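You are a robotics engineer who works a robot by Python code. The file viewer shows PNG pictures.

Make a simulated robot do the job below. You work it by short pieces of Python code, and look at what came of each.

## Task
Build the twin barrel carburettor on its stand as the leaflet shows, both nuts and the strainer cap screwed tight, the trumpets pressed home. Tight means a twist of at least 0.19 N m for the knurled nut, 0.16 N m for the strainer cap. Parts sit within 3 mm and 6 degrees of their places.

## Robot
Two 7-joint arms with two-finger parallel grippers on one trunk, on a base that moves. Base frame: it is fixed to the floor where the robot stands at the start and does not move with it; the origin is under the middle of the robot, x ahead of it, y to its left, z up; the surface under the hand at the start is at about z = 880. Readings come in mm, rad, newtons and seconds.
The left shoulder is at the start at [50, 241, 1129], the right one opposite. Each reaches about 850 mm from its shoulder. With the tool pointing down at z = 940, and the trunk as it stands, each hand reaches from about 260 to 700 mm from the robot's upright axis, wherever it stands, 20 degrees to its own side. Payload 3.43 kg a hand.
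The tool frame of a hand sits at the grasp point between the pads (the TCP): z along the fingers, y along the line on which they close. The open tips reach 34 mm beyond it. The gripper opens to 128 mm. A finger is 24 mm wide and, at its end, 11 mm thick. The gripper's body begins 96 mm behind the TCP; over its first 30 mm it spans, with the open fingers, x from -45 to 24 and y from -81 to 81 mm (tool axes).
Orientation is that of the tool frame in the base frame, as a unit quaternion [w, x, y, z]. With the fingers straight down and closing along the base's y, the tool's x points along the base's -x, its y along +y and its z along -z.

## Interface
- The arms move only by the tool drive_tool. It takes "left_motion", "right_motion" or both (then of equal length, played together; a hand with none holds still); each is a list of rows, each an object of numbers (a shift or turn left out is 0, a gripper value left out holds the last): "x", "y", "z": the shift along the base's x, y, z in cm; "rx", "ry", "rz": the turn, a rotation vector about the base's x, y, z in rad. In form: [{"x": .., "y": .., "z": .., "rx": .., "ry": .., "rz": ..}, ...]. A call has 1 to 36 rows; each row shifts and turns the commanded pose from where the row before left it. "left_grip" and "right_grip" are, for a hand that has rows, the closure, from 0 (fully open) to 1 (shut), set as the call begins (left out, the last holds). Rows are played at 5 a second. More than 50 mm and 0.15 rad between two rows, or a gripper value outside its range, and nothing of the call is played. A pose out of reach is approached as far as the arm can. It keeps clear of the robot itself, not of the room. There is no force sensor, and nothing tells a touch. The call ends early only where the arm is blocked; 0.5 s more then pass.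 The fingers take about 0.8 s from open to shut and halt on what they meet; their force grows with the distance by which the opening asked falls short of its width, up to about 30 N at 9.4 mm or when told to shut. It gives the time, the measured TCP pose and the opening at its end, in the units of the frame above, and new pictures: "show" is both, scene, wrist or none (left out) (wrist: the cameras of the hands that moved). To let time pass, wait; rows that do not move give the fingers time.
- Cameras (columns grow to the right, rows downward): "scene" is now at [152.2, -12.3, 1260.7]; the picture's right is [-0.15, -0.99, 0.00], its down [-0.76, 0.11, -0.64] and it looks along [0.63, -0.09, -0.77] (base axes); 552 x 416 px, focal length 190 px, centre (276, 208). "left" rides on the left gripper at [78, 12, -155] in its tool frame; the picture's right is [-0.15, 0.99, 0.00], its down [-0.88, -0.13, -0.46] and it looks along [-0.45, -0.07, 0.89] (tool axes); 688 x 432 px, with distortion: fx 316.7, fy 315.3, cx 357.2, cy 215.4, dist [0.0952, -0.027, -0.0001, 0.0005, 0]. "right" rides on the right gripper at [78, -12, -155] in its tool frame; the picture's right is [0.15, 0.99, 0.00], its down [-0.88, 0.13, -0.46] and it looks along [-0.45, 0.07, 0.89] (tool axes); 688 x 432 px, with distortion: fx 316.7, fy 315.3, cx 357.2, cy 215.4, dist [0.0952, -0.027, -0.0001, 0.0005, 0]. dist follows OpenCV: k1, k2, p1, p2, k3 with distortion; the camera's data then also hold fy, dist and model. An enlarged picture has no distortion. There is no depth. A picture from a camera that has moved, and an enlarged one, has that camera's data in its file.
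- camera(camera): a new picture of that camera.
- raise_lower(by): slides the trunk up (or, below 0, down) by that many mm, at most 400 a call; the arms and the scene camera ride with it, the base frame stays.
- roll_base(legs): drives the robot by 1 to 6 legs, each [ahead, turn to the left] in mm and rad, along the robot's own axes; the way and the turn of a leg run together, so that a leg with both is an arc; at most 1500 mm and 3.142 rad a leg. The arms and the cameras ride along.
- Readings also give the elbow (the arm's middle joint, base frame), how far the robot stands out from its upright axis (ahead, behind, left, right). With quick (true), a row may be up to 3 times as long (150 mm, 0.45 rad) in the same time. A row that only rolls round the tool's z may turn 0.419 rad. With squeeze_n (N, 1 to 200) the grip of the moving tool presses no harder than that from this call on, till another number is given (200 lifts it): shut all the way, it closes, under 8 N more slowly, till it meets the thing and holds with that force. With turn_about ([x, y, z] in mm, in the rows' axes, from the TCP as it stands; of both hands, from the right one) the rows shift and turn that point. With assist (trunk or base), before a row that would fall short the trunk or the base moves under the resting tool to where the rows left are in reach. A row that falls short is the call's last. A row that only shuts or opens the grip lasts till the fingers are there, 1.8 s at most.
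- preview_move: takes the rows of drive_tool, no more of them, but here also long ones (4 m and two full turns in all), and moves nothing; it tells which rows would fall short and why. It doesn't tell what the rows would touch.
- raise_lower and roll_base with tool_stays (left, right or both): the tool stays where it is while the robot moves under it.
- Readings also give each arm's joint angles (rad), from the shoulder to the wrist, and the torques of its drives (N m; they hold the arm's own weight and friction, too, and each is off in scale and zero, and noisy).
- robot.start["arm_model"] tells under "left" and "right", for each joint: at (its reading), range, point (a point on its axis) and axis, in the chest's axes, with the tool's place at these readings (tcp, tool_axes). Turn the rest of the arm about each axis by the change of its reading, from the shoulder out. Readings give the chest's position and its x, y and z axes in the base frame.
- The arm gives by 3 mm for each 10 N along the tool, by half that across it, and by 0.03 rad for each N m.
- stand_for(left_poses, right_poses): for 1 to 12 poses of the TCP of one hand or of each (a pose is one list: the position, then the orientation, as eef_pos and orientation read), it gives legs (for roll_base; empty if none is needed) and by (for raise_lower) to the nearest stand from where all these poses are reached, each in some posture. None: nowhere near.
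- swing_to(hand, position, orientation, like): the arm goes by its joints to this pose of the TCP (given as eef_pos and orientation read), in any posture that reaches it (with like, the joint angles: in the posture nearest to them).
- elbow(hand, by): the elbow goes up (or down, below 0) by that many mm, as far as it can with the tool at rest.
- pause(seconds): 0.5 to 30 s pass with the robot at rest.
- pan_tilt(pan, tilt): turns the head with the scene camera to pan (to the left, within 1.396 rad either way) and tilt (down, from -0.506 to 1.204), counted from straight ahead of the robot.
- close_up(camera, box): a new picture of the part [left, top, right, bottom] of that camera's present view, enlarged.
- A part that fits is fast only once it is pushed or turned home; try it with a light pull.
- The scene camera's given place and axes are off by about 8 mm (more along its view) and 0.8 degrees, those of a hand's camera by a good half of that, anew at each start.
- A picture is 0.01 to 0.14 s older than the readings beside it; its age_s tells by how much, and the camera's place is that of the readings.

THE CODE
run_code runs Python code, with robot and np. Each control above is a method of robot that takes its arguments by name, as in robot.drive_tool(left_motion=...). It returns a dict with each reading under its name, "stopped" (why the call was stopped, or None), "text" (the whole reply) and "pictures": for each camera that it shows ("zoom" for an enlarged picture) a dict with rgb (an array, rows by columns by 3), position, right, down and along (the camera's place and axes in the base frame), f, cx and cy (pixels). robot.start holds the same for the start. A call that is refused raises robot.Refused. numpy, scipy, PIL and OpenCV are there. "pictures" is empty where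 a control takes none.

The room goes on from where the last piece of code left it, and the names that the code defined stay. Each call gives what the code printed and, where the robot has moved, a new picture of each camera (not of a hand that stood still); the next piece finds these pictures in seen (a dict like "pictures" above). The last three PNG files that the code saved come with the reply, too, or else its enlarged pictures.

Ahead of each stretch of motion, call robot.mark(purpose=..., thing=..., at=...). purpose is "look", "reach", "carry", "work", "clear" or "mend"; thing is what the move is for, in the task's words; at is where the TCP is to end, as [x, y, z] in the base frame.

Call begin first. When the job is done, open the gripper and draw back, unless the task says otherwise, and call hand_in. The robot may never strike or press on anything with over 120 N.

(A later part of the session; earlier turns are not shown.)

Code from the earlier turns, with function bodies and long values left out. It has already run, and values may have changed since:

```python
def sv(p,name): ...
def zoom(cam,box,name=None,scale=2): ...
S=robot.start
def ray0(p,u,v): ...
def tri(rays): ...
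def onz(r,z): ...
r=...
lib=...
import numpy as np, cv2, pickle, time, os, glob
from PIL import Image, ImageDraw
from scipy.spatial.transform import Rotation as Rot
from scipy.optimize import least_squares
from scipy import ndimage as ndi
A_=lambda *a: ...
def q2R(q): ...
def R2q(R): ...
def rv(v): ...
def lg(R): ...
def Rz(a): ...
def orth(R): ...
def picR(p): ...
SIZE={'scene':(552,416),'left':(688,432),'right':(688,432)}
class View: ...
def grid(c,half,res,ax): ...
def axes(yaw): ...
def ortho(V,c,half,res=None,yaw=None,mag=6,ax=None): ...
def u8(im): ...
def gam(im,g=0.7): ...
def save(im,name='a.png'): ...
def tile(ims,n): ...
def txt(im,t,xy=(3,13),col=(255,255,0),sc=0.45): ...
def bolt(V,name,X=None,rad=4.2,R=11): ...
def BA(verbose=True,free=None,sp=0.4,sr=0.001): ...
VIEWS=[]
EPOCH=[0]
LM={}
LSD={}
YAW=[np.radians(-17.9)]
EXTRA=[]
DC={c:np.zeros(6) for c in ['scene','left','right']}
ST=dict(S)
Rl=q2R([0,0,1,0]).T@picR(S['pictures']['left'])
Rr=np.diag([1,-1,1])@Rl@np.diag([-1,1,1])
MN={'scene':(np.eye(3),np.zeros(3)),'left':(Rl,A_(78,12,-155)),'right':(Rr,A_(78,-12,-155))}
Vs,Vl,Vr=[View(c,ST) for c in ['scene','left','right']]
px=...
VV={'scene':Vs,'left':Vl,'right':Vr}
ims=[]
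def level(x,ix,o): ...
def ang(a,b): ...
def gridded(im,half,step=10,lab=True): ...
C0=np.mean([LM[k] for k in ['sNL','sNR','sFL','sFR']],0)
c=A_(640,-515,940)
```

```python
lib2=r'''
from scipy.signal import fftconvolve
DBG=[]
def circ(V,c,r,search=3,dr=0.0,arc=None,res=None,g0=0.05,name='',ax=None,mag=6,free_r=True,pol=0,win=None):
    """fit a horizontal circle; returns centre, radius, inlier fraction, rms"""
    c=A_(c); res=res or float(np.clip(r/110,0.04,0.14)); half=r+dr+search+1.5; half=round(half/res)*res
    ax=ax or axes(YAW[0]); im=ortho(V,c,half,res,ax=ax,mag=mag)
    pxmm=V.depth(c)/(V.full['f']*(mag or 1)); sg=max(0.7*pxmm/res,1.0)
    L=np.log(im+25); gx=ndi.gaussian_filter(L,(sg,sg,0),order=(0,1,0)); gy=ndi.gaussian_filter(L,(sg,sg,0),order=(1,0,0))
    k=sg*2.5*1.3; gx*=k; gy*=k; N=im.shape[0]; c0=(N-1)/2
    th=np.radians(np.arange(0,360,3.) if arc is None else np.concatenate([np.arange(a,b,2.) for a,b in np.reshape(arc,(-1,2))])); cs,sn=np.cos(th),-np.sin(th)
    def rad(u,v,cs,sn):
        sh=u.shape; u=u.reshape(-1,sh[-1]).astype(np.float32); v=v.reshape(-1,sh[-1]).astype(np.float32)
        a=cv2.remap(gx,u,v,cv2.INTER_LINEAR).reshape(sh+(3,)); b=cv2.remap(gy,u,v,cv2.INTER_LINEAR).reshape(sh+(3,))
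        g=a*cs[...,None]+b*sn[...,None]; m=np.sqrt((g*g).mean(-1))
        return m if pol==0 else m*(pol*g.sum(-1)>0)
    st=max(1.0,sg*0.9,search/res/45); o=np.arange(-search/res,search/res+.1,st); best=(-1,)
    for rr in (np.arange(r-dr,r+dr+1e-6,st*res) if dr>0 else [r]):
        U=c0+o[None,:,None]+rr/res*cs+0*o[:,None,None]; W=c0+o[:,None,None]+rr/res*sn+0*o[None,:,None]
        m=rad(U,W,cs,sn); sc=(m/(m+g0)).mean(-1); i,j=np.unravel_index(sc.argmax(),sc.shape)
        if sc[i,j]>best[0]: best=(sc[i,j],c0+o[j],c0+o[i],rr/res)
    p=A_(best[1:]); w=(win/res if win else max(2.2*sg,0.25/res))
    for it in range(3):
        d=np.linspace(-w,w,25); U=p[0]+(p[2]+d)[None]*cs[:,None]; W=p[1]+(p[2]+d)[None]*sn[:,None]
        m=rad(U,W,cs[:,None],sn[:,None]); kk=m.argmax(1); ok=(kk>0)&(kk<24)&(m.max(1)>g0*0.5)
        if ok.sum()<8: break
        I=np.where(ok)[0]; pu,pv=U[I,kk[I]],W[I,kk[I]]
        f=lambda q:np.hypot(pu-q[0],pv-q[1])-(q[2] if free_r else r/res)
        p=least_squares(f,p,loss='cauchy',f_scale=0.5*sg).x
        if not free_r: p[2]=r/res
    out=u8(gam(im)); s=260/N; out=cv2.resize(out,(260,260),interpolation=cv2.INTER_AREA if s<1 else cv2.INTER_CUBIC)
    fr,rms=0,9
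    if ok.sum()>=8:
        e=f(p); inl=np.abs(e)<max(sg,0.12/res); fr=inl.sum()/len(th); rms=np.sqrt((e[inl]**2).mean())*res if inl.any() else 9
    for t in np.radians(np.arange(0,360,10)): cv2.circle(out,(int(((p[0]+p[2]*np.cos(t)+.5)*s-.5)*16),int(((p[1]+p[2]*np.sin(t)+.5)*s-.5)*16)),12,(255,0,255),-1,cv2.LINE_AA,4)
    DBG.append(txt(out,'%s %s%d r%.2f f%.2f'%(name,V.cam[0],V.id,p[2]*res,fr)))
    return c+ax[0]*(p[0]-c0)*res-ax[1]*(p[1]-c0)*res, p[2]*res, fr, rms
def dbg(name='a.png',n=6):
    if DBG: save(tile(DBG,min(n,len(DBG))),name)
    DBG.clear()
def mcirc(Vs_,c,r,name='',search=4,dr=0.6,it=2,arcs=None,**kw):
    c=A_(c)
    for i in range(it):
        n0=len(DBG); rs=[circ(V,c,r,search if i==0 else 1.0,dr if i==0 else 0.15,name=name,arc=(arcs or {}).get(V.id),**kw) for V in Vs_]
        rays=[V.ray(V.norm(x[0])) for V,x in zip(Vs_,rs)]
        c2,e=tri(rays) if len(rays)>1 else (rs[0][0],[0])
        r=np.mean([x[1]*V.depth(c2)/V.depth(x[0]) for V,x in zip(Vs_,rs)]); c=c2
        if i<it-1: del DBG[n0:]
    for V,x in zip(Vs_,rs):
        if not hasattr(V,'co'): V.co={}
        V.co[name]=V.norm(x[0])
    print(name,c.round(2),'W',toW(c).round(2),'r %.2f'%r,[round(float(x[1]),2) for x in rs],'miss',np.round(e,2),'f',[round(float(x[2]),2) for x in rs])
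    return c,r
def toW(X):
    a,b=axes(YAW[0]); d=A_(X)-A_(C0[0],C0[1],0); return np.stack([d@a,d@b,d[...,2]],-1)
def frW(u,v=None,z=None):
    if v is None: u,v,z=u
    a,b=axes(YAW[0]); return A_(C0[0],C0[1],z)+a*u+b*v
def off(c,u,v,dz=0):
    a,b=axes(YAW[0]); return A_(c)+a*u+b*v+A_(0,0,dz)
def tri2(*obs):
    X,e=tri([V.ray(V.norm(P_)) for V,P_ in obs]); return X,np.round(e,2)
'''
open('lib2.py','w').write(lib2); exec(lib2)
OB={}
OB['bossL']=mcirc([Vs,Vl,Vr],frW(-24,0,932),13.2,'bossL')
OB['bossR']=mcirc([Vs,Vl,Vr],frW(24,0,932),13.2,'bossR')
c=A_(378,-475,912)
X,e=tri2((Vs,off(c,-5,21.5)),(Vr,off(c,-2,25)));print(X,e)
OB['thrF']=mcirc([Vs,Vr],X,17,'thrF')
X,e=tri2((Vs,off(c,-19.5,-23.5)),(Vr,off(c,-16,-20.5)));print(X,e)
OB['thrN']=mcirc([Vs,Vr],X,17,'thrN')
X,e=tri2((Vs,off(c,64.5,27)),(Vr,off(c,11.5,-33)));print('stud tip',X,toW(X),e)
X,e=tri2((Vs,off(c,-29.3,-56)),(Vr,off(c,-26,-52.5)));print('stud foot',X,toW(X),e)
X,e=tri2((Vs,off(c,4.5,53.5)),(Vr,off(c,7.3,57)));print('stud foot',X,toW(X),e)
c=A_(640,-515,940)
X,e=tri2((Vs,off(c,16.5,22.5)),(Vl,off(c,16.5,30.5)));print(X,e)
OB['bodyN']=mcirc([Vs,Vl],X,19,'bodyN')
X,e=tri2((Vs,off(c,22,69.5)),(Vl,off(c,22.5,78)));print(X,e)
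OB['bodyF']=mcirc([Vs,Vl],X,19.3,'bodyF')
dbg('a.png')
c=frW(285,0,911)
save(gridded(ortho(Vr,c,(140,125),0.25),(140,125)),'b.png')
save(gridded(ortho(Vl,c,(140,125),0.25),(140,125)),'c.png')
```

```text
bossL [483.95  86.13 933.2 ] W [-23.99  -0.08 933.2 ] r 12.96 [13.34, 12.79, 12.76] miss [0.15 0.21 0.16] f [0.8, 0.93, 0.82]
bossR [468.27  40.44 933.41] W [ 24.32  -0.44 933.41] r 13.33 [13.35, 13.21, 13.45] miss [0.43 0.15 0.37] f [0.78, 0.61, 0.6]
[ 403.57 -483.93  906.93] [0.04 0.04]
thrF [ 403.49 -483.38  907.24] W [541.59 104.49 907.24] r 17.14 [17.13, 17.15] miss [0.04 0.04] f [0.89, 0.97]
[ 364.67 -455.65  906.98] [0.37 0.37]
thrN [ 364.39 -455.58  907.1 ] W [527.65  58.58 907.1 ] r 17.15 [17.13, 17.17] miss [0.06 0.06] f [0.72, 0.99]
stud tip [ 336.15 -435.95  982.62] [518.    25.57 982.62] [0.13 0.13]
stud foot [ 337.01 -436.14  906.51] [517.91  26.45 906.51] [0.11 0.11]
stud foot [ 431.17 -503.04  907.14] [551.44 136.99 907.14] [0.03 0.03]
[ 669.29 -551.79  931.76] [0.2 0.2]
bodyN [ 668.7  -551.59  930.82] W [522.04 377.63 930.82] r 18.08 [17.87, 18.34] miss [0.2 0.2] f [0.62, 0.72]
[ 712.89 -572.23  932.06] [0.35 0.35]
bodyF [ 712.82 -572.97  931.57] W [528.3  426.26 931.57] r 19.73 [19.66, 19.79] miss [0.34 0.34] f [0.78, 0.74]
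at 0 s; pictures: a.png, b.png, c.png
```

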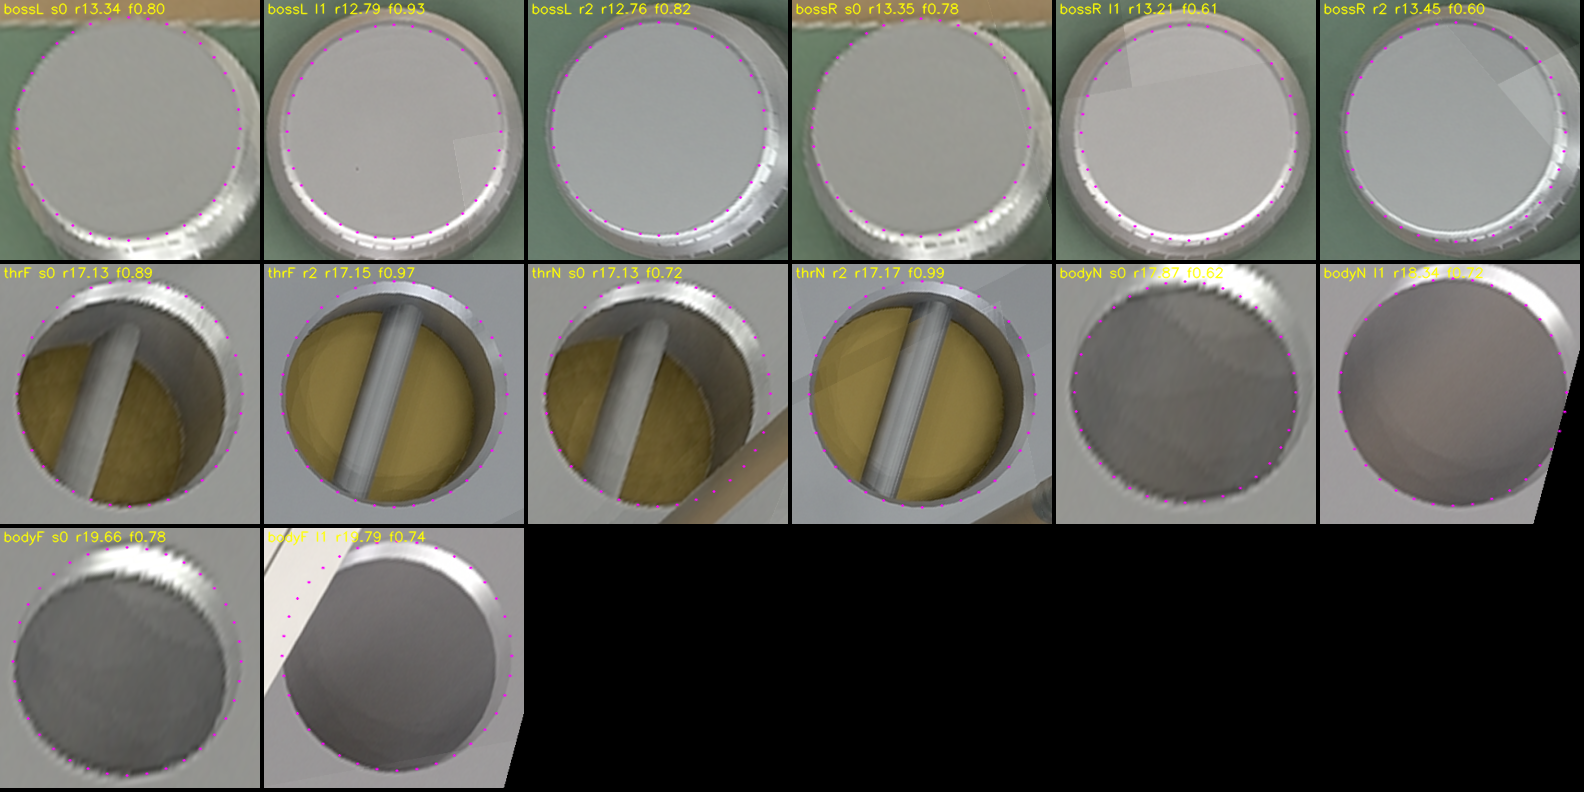

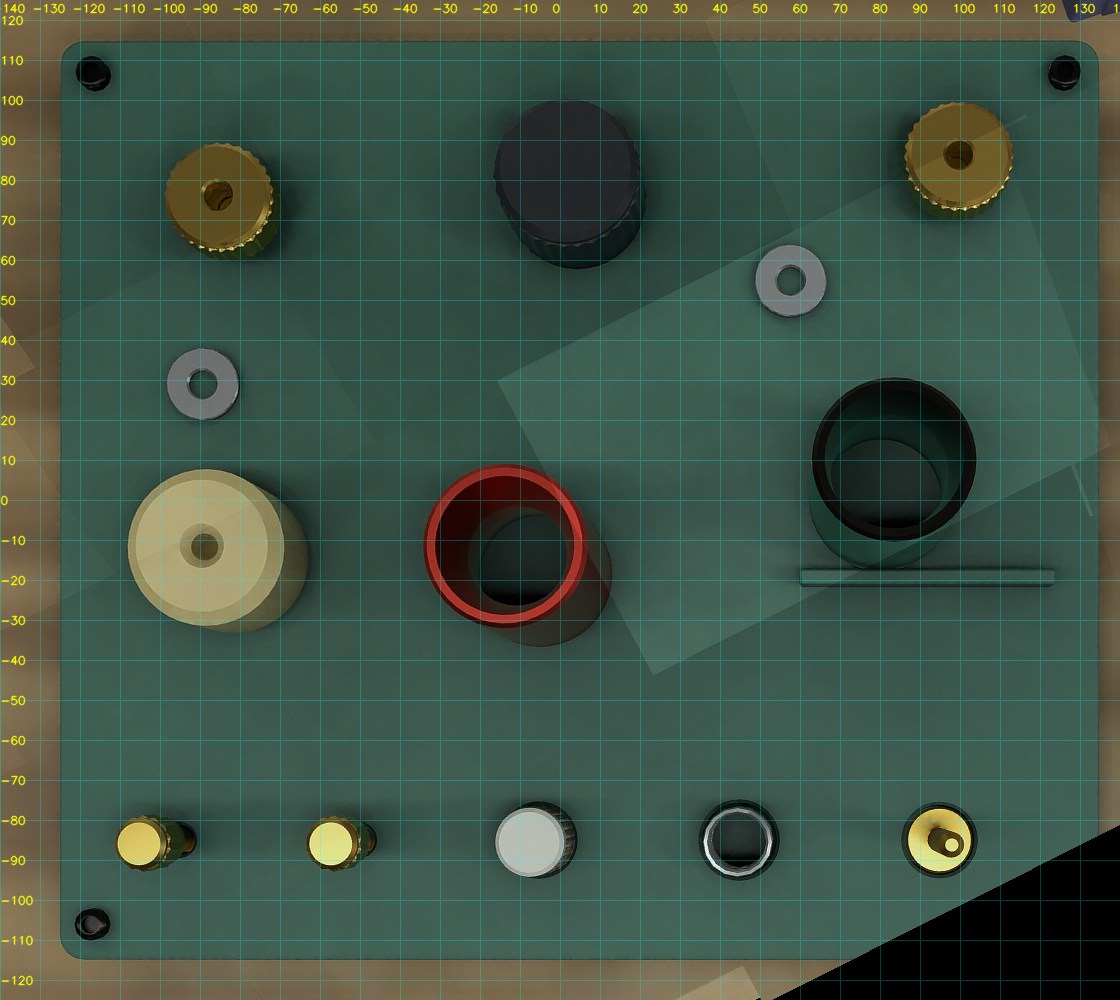

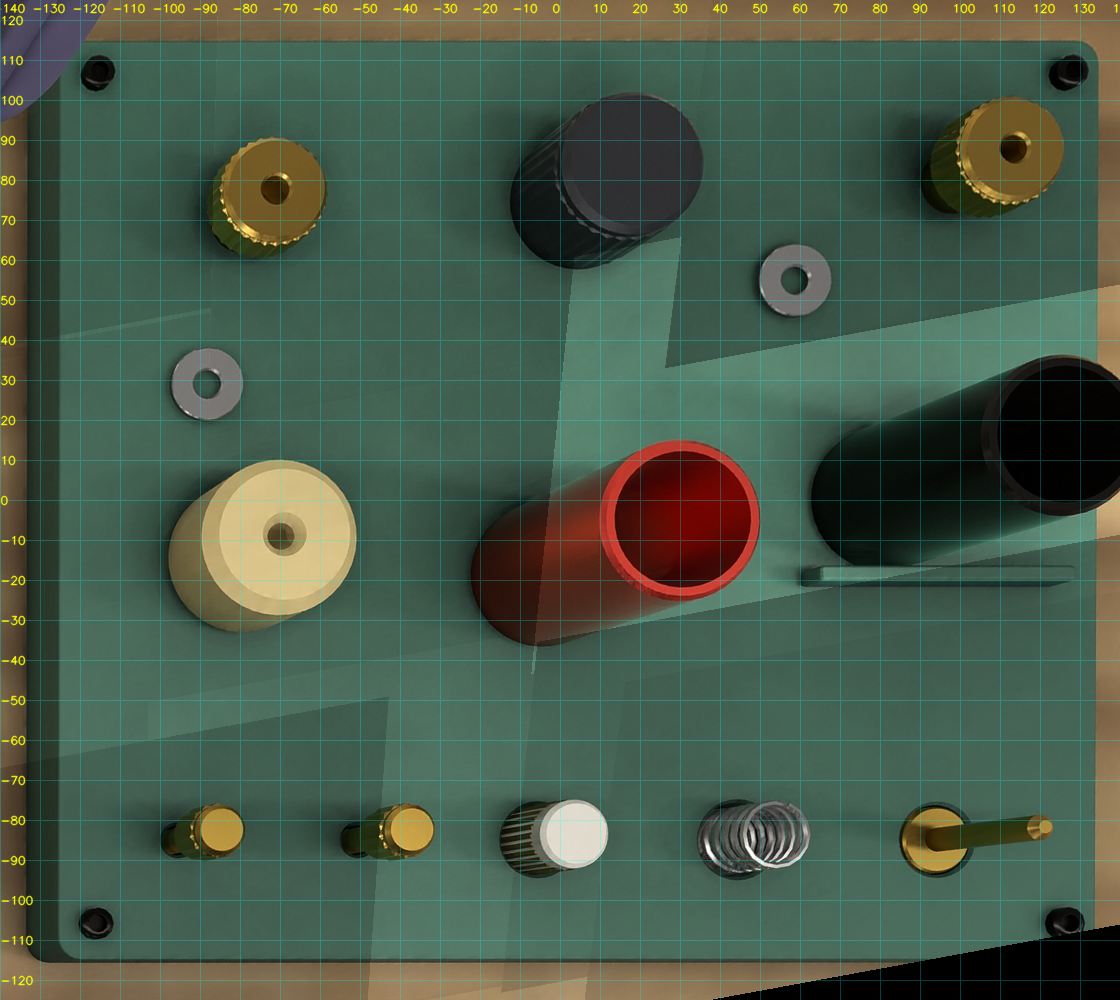

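```python
lib3=r'''
def _gain(s,z):
    if 'gain' not in z:
        if z is s.full: z['gain']=np.ones(3,np.float32)
        else:
            W,H=SIZE[s.cam]; uv=np.stack(np.meshgrid(np.arange(8,W-8,8.),np.arange(8,H-8,8.)),-1)
            q=(s.n2p(s.p2n(uv,z))-.5).astype(np.float32); a=cv2.remap(s.full['rgb'],q[...,0],q[...,1],cv2.INTER_LINEAR).astype(float)
            b=cv2.GaussianBlur(z['rgb'],(0,0),3)[uv[...,1].astype(int),uv[...,0].astype(int)].astype(float)
            z['gain']=np.median(((a+3)/(b+3)).reshape(-1,3),0).astype(np.float32)
    return z['gain']
def _sample(s,n,mag=6):
    sh=n.shape[:-1]; n2=n.reshape(sh[0],-1,2); W,H=SIZE[s.cam]; ns=n2[::max(1,n2.shape[0]//25),::max(1,n2.shape[1]//25)]
    def cov(z):
        q=s.n2p(ns,z); return ((q[...,0]>1)&(q[...,0]<W-1)&(q[...,1]>1)&(q[...,1]<H-1)).mean()
    if mag and s.live(): s.cover(ns,mag)
    out=np.zeros(n2.shape[:2]+(3,),np.float32)
    zs=[z for z in s.zooms if cov(z)>0]; zs=sorted(zs,key=lambda z:(round(np.log(z['f']/s.full['f'])/0.6),cov(z)))
    top=_gain(s,zs[-1]) if zs else 1
    for z in [s.full]+zs:
        q=s.n2p(n2,z); m=(q[...,0]>1)&(q[...,0]<W-1)&(q[...,1]>1)&(q[...,1]<H-1)
        if not m.any(): continue
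        q=(q-0.5).astype(np.float32)
        im=cv2.remap(z['rgb'].astype(np.float32),q[...,0],q[...,1],cv2.INTER_CUBIC)*(_gain(s,z)/top); out[m]=im[m]
    return np.clip(out,0,255).reshape(sh+(3,))
View.sample=_sample
'''
open('lib3.py','w').write(lib3); exec(lib3)
c=frW(285,0,911)
T={'nutL':((-85.4,76.3),(-71.3,77.8),3.8),'nutR':((99.5,86.3),(113.3,88),3.8),'cap':((1.2,82.5),(18.5,84.7),16.5),
'wL':((-89.3,29),(-88.3,29),8.9),'wR':((57.6,54.8),(58.7,55),8.9),'float':((-89.7,-11.4),(-68.8,-8.2),15.8),
'red':((-13.8,-11.2),(31,-4.6),15.6),'black':((83.5,10.3),(126.5,16.2),15.8),'jet1':((-105.2,-85.7),(-84.5,-82.3),5),'jet2':((-57.4,-85.7),(-37,-82.3),5),
'strainer':((-7.7,-85.5),(3.5,-83.3),8.1),'plunger':((98,-86.2),(121.2,-81.7),1.5)}
for k,(a,b,r) in T.items():
    X,e=tri2((Vr,off(c,*a)),(Vl,off(c,*b)))
    OB[k]=mcirc([Vl,Vr],X,r,k,search=1,dr=0.3,it=1)
X,e=tri2((Vr,off(c,44.5,-85.5)),(Vl,off(c,54.2,-83.5)));print('spring',X,toW(X),e); OB['spring']=(X,8.5)
X,e=tri2((Vr,off(c,94.8,-85)),(Vl,off(c,94,-85)));print('plunger disc',X,toW(X),e)
X,e=tri2((Vr,off(c,-125,0)),(Vl,off(c,-125.3,0)));print('tray top',X,toW(X),e)
dbg('a.png')
c=frW(-415,20,905)
save(tile([gridded(ortho(V,c,(90,135),0.25),(90,135)) for V in (Vs,Vl)],2),'b.png')
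c=frW(-190,10,895)
save(tile([gridded(ortho(V,c,(80,100),0.25),(80,100)) for V in (Vs,Vl)],2),'c.png')
```

```text
nutL [ 477.16 -153.78  929.12] W [205.66  69.67 929.12] r 3.39 [3.35, 3.43] miss [0.08 0.08] f [0.86, 0.82]
nutR [ 430.01 -324.85  929.62] W [382.85  79.3  929.62] r 3.34 [3.23, 3.44] miss [0.01 0.01] f [0.91, 0.76]
cap [ 455.2  -234.69  932.5 ] W [289.35  74.54 932.5 ] r 16.95 [16.89, 16.93] miss [0.13 0.13] f [0.75, 0.68]
wL [ 441.18 -131.79  912.44] W [196.23  28.57 912.44] r 8.90 [8.93, 8.88] miss [0.05 0.05] f [0.97, 0.97]
wR [ 419.16 -278.88  912.5 ] W [342.7  54.4 912.5] r 8.91 [9.0, 8.82] miss [0.04 0.04] f [0.98, 0.92]
float [ 397.18 -125.62  936.95] W [204.36 -15.11 936.95] r 15.47 [15.46, 15.47] miss [0.15 0.15] f [1.0, 1.0]
red [ 369.51 -196.25  964.75] W [280.11 -18.92 964.75] r 15.14 [15.1, 15.15] miss [0.22 0.22] f [1.0, 1.0]
black [ 360.24 -282.8   965.87] W [365.13  -0.22 965.87] r 15.56 [16.0, 15.19] miss [0.25 0.25] f [0.48, 0.95]
jet1 [335.55 -89.43 936.87] W [189.61 -85.04 936.87] r 5.03 [5.02, 5.03] miss [0.09 0.09] f [1.0, 1.0]
jet2 [ 321.28 -132.09  936.73] W [234.6  -85.03 936.73] r 5.03 [5.01, 5.04] miss [0.07 0.07] f [1.0, 1.0]
strainer [ 306.99 -174.82  925.6 ] W [279.65 -85.01 925.6 ] r 8.32 [8.31, 8.33] miss [0. 0.] f [1.0, 0.99]
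plunger [ 275.14 -269.88  942.2 ] W [379.9  -85.02 942.2 ] r 1.54 [1.53, 1.54] miss [0.02 0.02] f [0.95, 1.0]
spring [ 291.12 -222.45  924.17] [329.86 -84.93 924.17] [0.07 0.07]
plunger disc [ 275.2  -269.88  909.91] [379.88 -84.97 909.91] [0.08 0.08]
tray top [425.73 -88.23 910.62] [159.83   0.08 910.62] [0.02 0.02]
at 0 s; pictures: a.png, b.png, c.png
```

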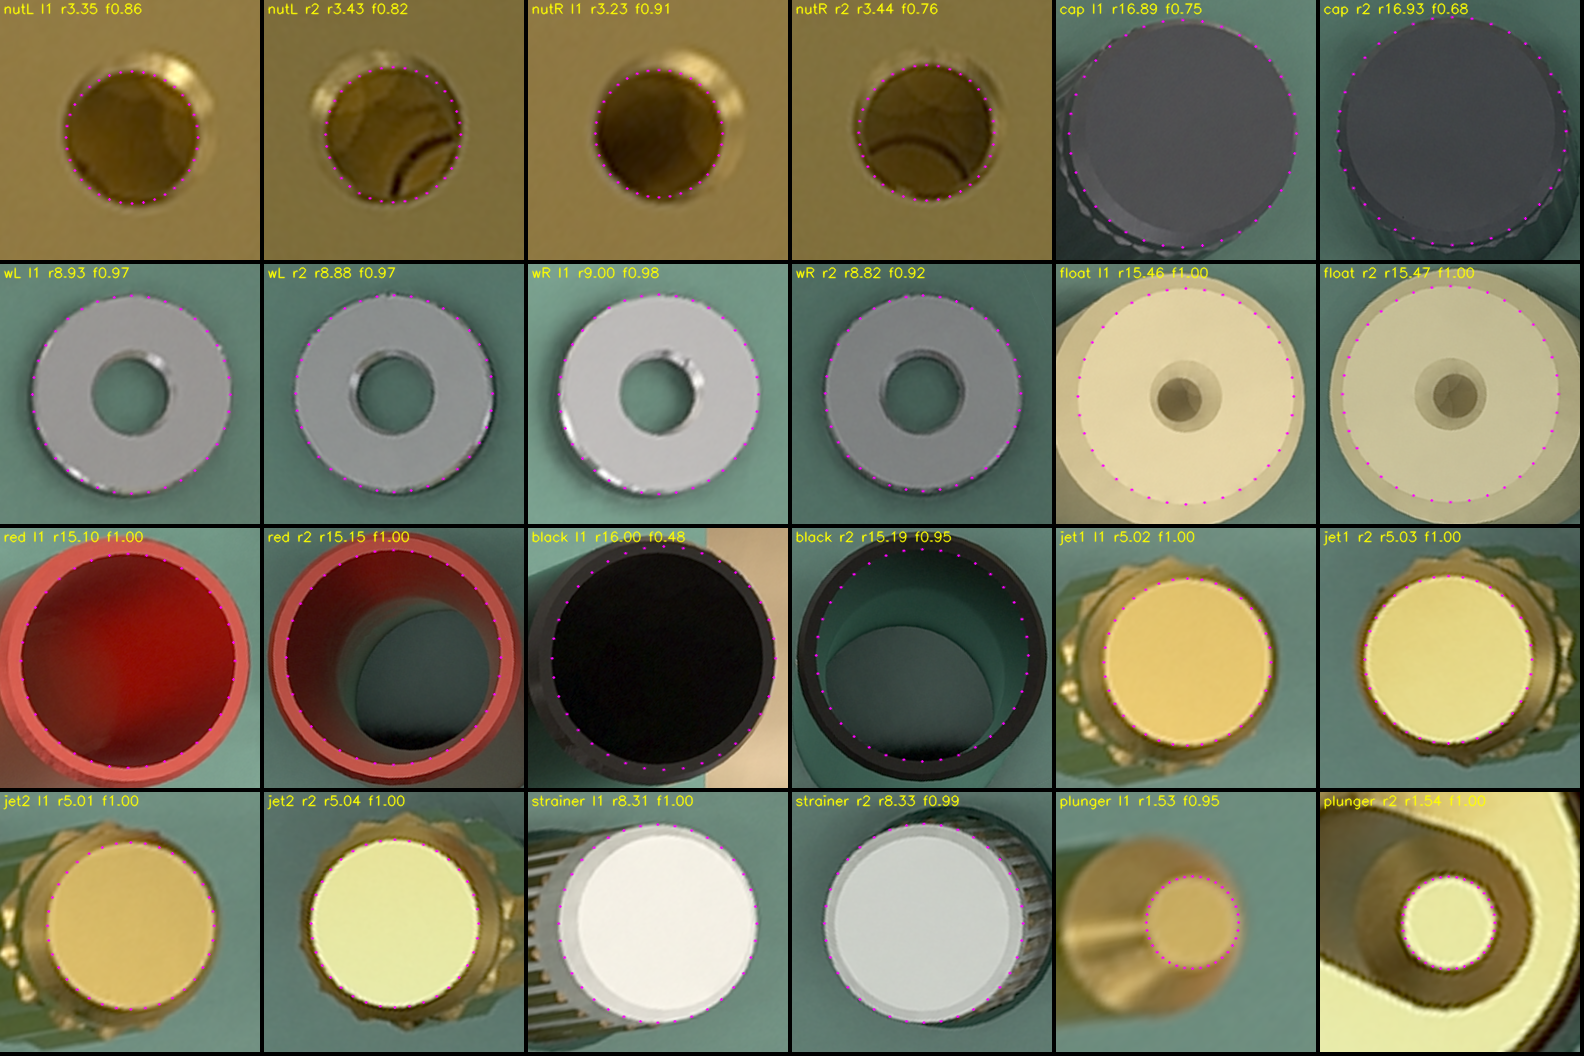

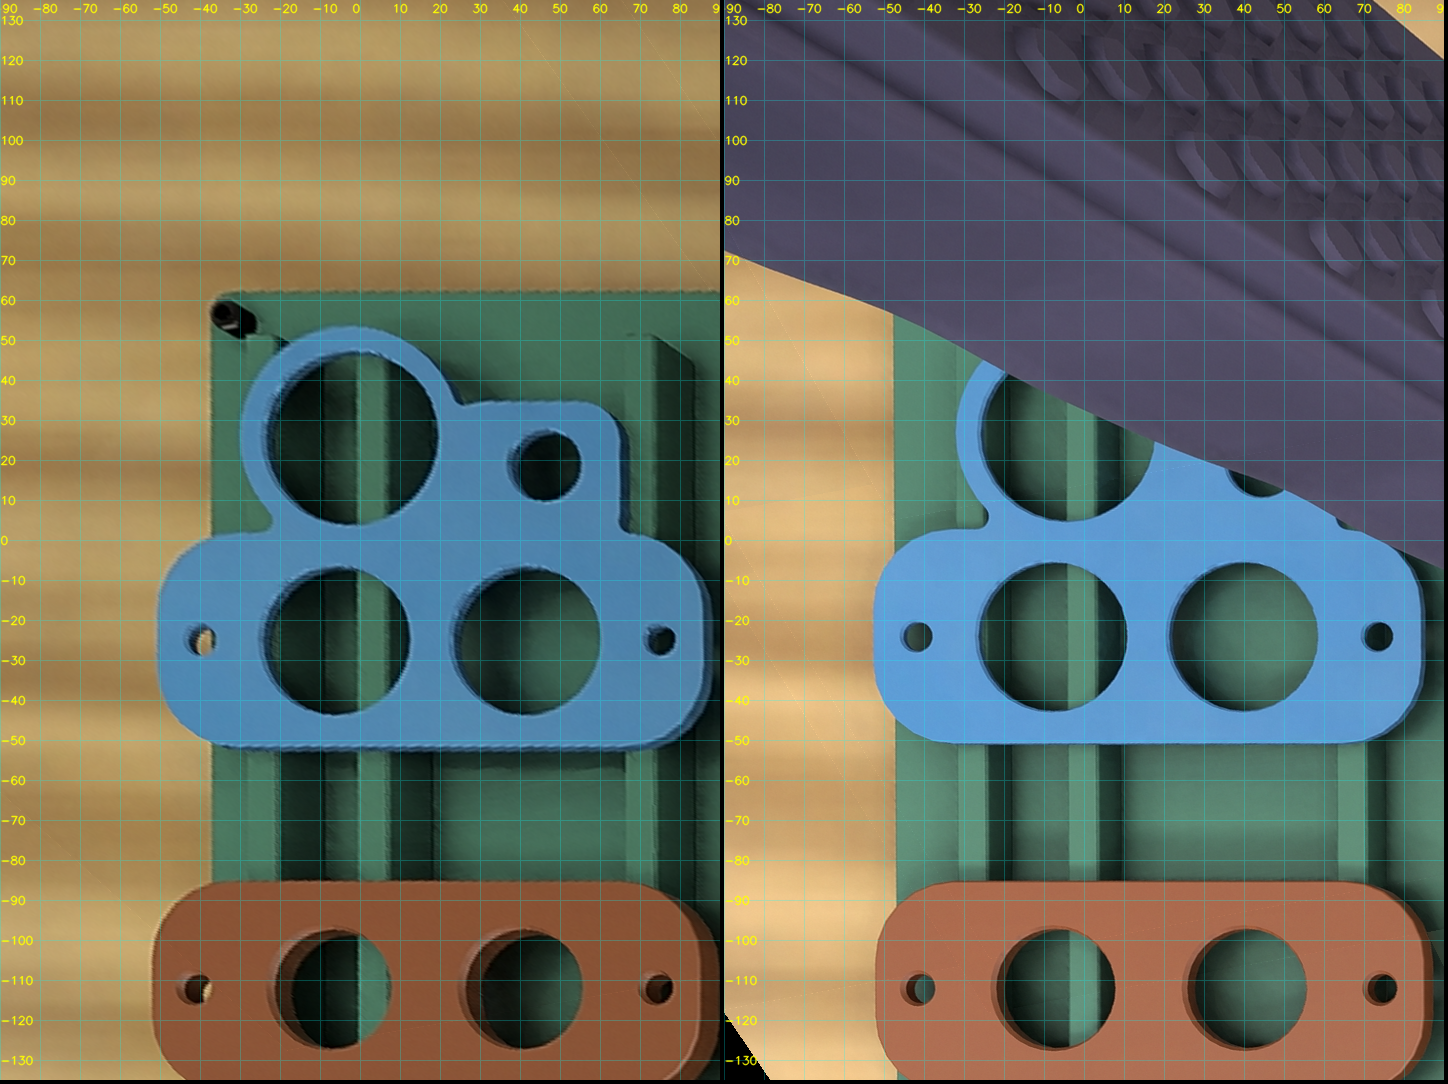

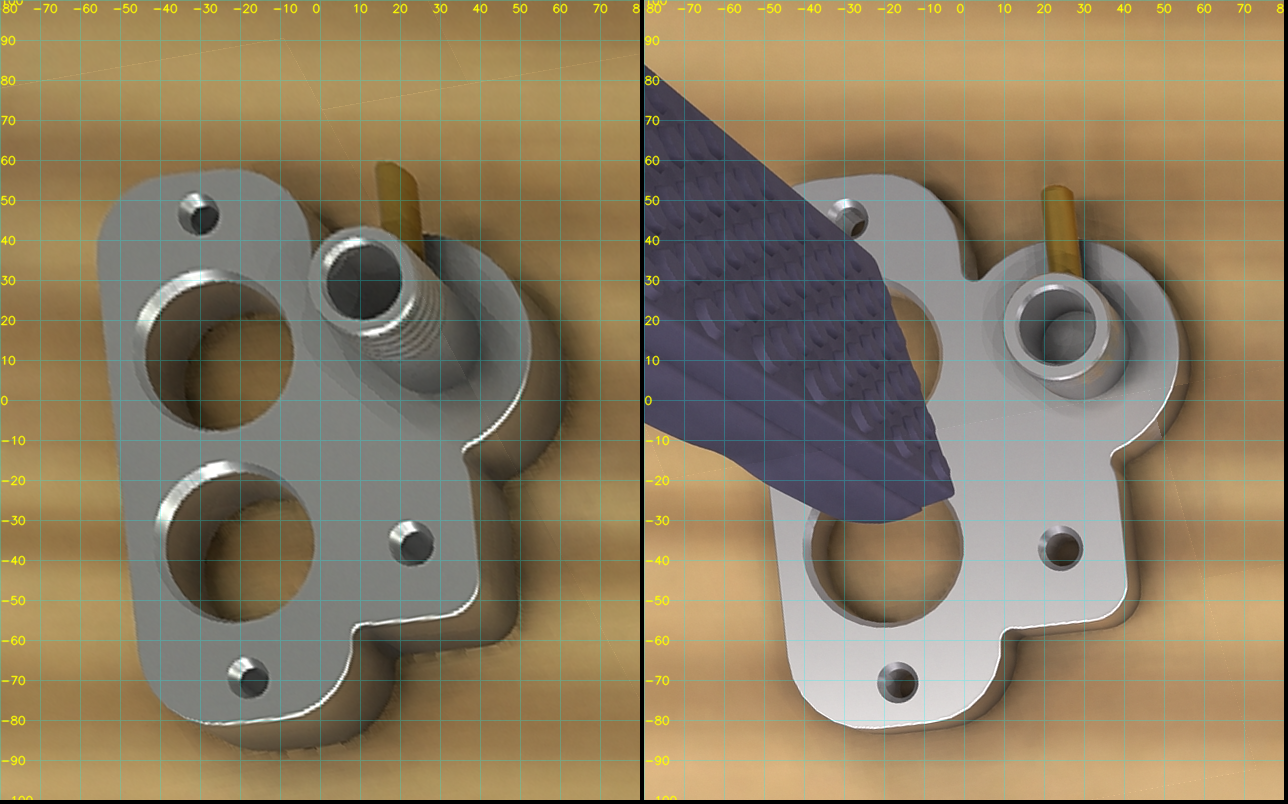

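```python
c=frW(-415,20,905)
T={'blueL':((-6.3,-25.2),(-8,-24),19),'blueR':((41.2,-25.2),(39.7,-24),19),'blueHL':((-40.2,-25),(-41.7,-24),3.9),'blueHR':((74.5,-25),(73.3,-24),3.9),
'brownL':((-7.5,-112),(-7.5,-112),15.4),'brownR':((40.7,-112),(40.3,-112),15.4),'brownHL':((-41.2,-112),(-41.7,-112),4.2),'brownHR':((74,-112),(74,-112),4.2)}
for k,(a,b,r) in T.items():
    X,e=tri2((Vs,off(c,*a)),(Vl,off(c,*b))); OB[k]=mcirc([Vs,Vl],X,r,k,search=1,dr=0.3,it=1)
c=frW(-190,10,895)
T={'covR':((-21.5,-35.5),(-20,-36.7),20),'covHR':((-18,-69.3),(-16.7,-70.5),5.1),'covHL':((-30.3,46.3),(-29,45.2),5.1),'covP':((22.7,-35.7),(24,-37),5.6),'covB':((10.3,29.8),(23,18.5),13)}
for k,(a,b,r) in T.items():
    X,e=tri2((Vs,off(c,*a)),(Vl,off(c,*b))); OB[k]=mcirc([Vs,Vl],X,r,k,search=1,dr=0.3,it=1)
def tpx(*obs):
    X,e=tri([V.ray(V.p2n(uv)) for V,uv in obs]); return X,toW(X),np.round(e,2)
X,_,e=tpx((Vs,(201,145)),(Vl,(404,267)));print(X,e)
OB['trL']=mcirc([Vs,Vl],X,22.5,'trL',search=3,dr=1.5)
print('leaf BL',tpx((Vs,(233.3,172.5)),(Vl,(345,217.5))))
print('leaf BR',tpx((Vs,(376.5,174.5)),(Vl,(93,211)),(Vr,(257,205))))
dbg('a.png')
zoom('scene',[470,245,545,295],'b.png'); zoom('scene',[130,290,400,416],'c.png')
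```

```text
blueL [607.92 466.99 902.8 ] W [-424.5    -3.48  902.8 ] r 18.54 [18.47, 18.62] miss [0.13 0.13] f [0.93, 0.87]
blueR [592.71 421.61 902.81] W [-376.65   -3.49  902.81] r 18.58 [18.5, 18.65] miss [0.11 0.11] f [0.97, 0.88]
blueHL [618.65 499.13 902.79] W [-458.38   -3.52  902.79] r 3.50 [3.39, 3.6] miss [0.15 0.15] f [0.81, 0.97]
blueHR [582.01 389.53 902.81] W [-342.83   -3.45  902.81] r 3.50 [3.4, 3.59] miss [0.09 0.09] f [1.0, 0.9]
brownL [523.26 493.11 904.54] W [-422.39  -92.06  904.54] r 14.77 [14.67, 14.84] miss [0.03 0.03] f [0.91, 0.89]
brownR [508.   447.64 904.66] W [-374.42  -92.09  904.66] r 14.81 [14.71, 14.91] miss [0.02 0.02] f [0.92, 0.8]
brownHL [533.49 524.43 905.62] W [-455.33  -92.31  905.62] r 3.97 [4.31, 3.64] miss [0.13 0.13] f [0.44, 0.89]
brownHR [497.29 415.62 904.65] W [-340.65  -92.08  904.65] r 3.53 [3.42, 3.62] miss [0.02 0.02] f [0.89, 0.99]
covR [517.04 270.39 897.3 ] W [-209.22  -27.22  897.3 ] r 20.06 [20.06, 20.05] miss [0.06 0.06] f [0.88, 0.72]
covHR [483.91 277.67 897.3 ] W [-205.6   -60.95  897.3 ] r 5.11 [5.11, 5.12] miss [0.04 0.04] f [0.96, 1.0]
covHL [597.23 252.91 897.17] W [-218.12   54.37  897.17] r 5.13 [5.12, 5.14] miss [0.07 0.07] f [0.96, 0.7]
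covP [502.72 228.63 897.31] W [-165.08  -27.54  897.31] r 5.63 [5.62, 5.63] miss [0.05 0.05] f [0.97, 0.98]
covB [548.15 208.21 914.92] W [-160.14   22.02  914.92] r 12.91 [13.0, 12.81] miss [0.01 0.01] f [0.78, 0.77]
[695.06 142.88 930.01] [0.87 0.87]
trL [696.24 143.26 928.44] W [-145.58  183.07  928.44] r 23.43 [23.61, 23.24] miss [0.11 0.11] f [0.68, 0.82]
leaf BL (array([602.4 ,  51.52, 888.72]), array([-28.79, 123.23, 888.72]), array([0.72, 0.72]))
leaf BR (array([ 529.  , -362.58,  892.41]), array([387.19, 185.14, 892.41]), array([1.76, 1.21, 1.59]))
at 0 s; pictures: a.png, b.png, c.png
```

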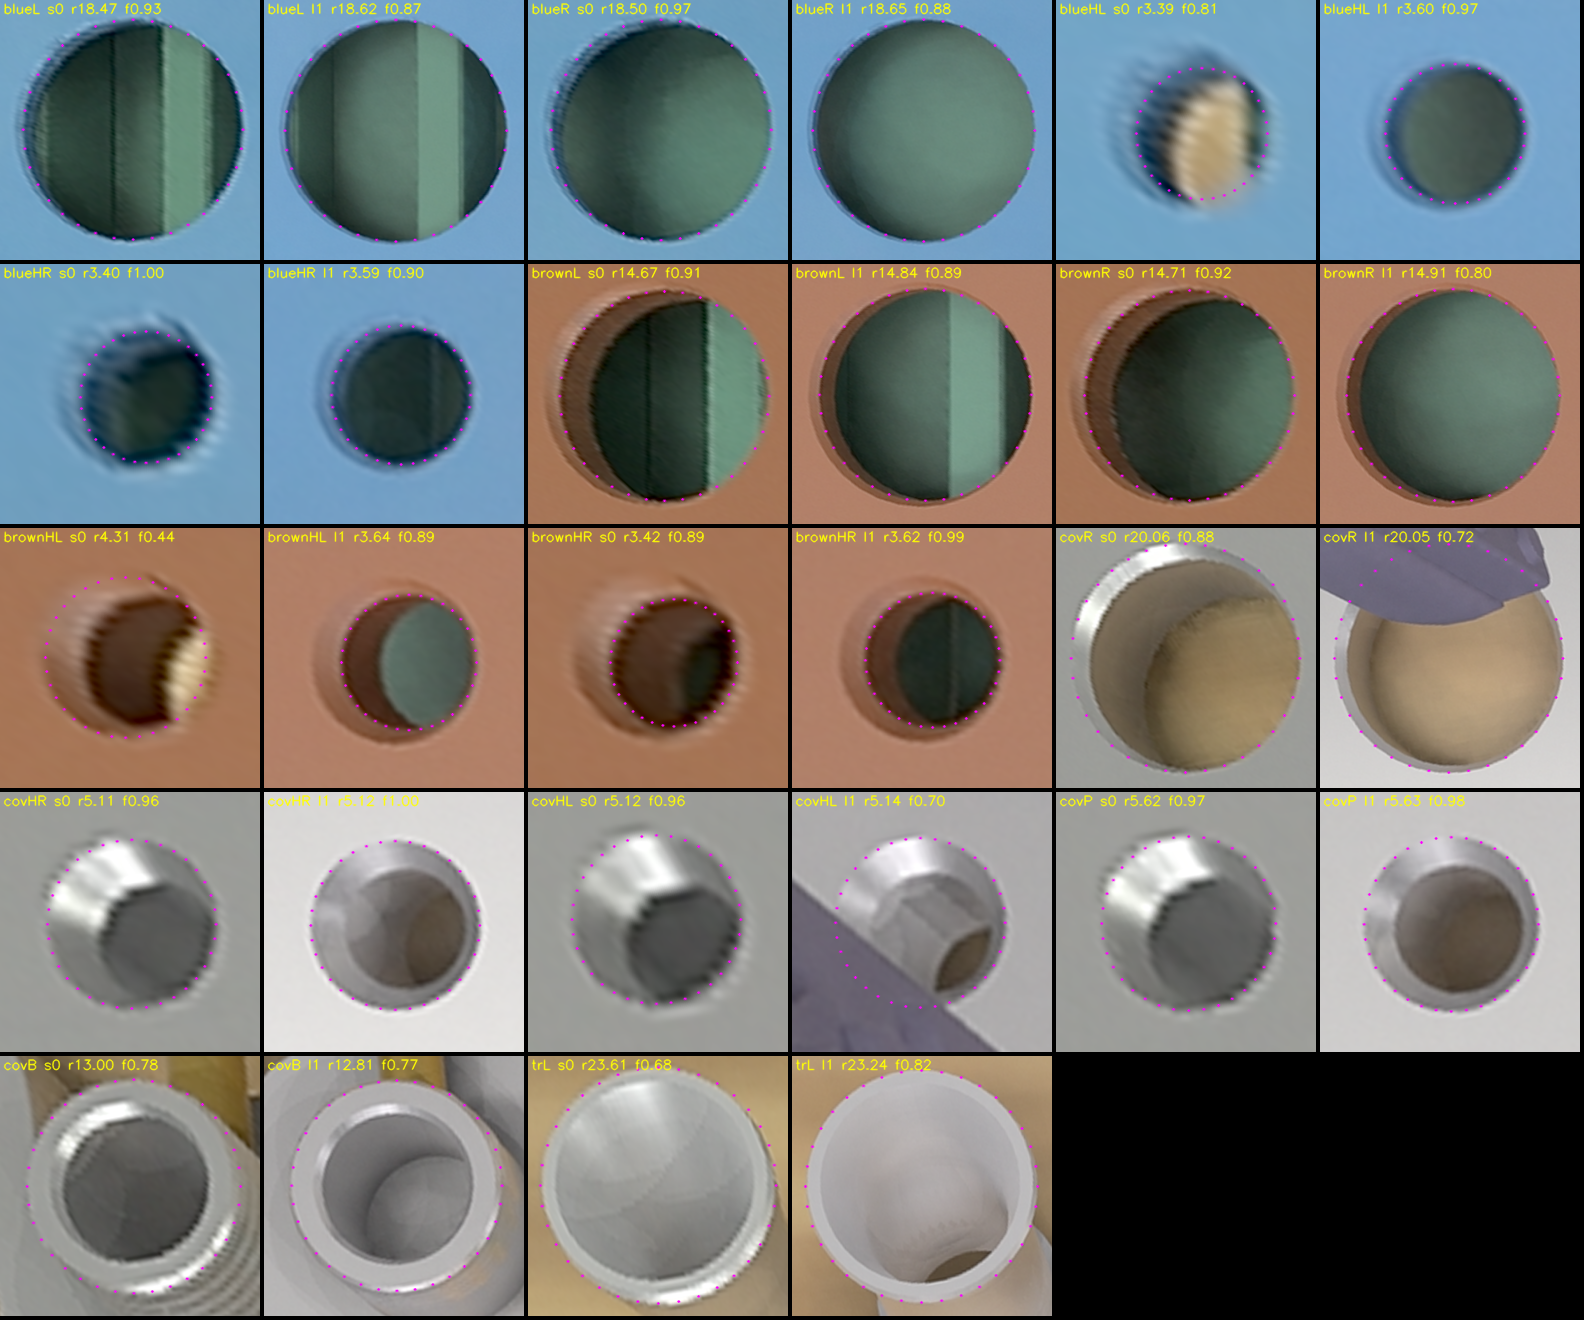

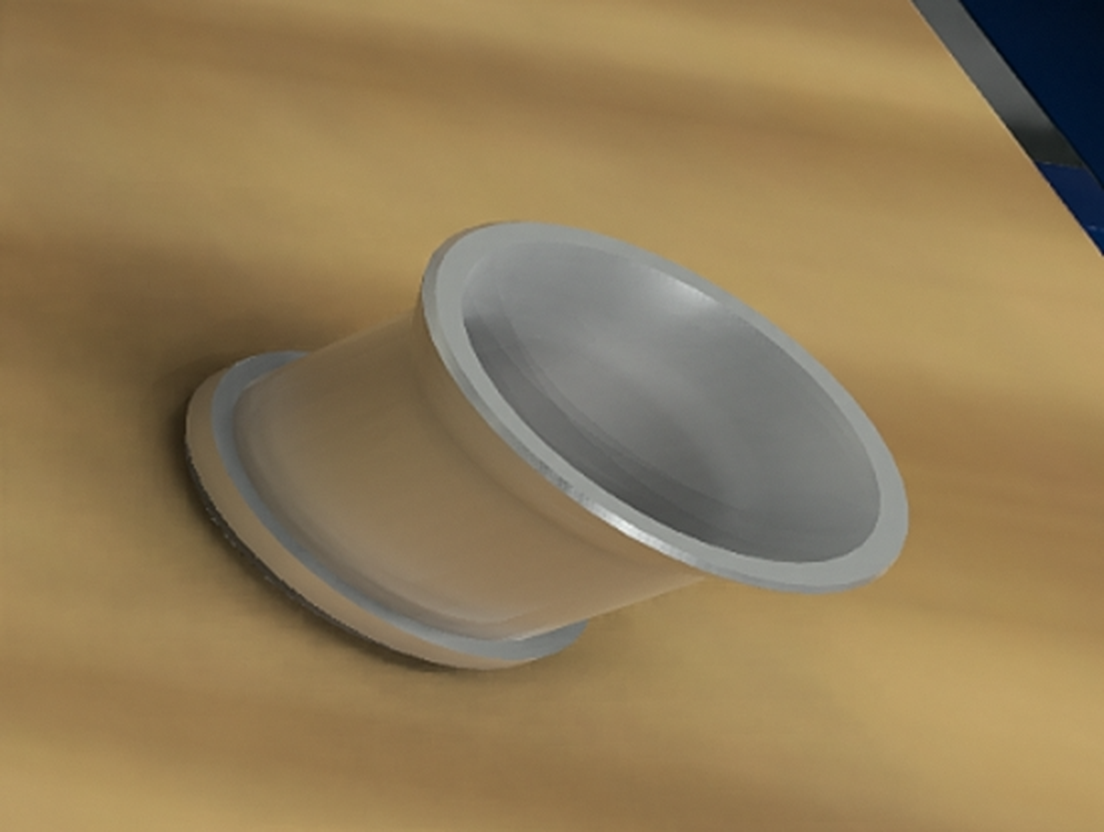

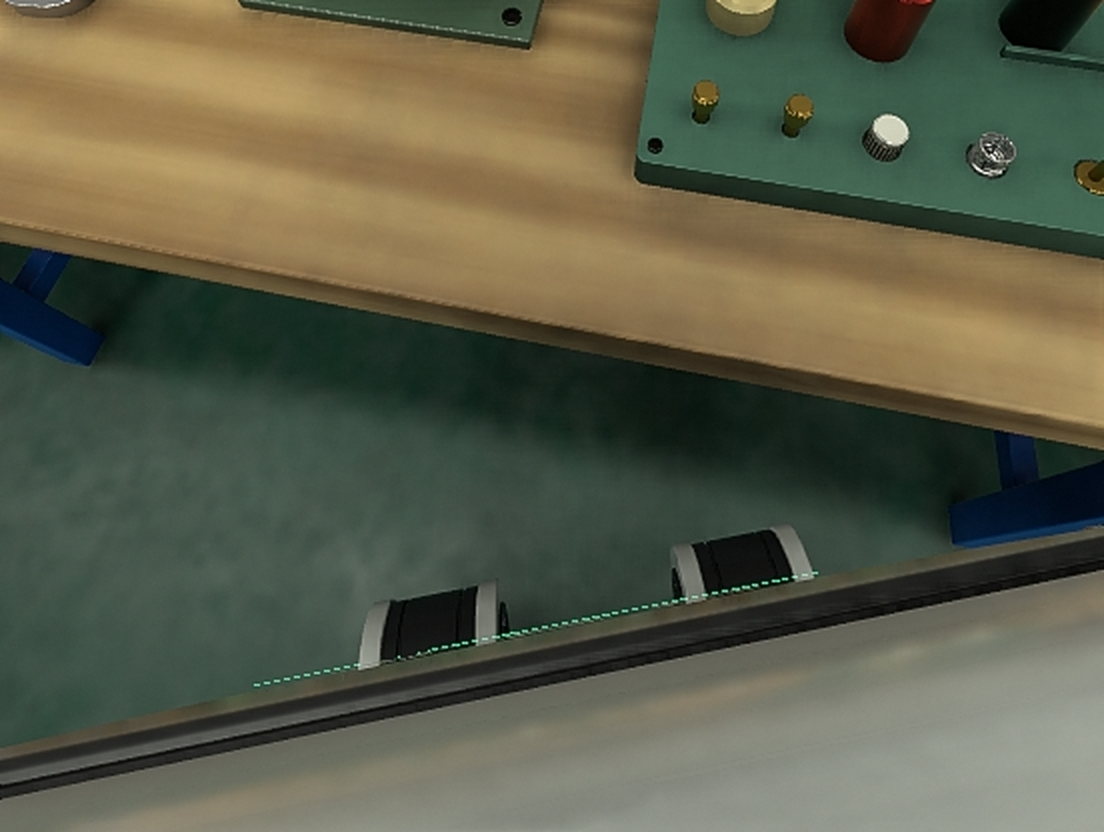

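```python
def T_(st,h): return q2R(st[h+'_orientation']),A_(st[h+'_eef_pos'])
ims=[]
for h,V in (('left',Vl),('right',Vr)):
    Rb,tb=V.body()
    for sg in (-1,1):
        c=tb+Rb@A_(0,sg*64,15)
        ax=(Rb[:,0],-Rb[:,2])
        for W_ in (V,Vs):
            im=gridded(gam(ortho(W_,c,(20,30),0.1,ax=ax),0.6),(20,30),5); ims.append(txt(im,'%s %d %s'%(h,sg,W_.cam),(40,30)))
save(tile(ims[:4],4),'a.png'); save(tile(ims[4:],4),'b.png')
z1=zoom('scene',[340,30,432,120]); z2=zoom('scene',[440,30,532,120]); z3=zoom('scene',[10,0,102,70]); z4=zoom('scene',[160,0,252,70])
save(tile([gam(z['rgb'].astype(float),0.7) for z in (z1,z2,z3,z4)],2),'c.png')
```

```text
at 0 s; pictures: a.png, b.png, c.png
```

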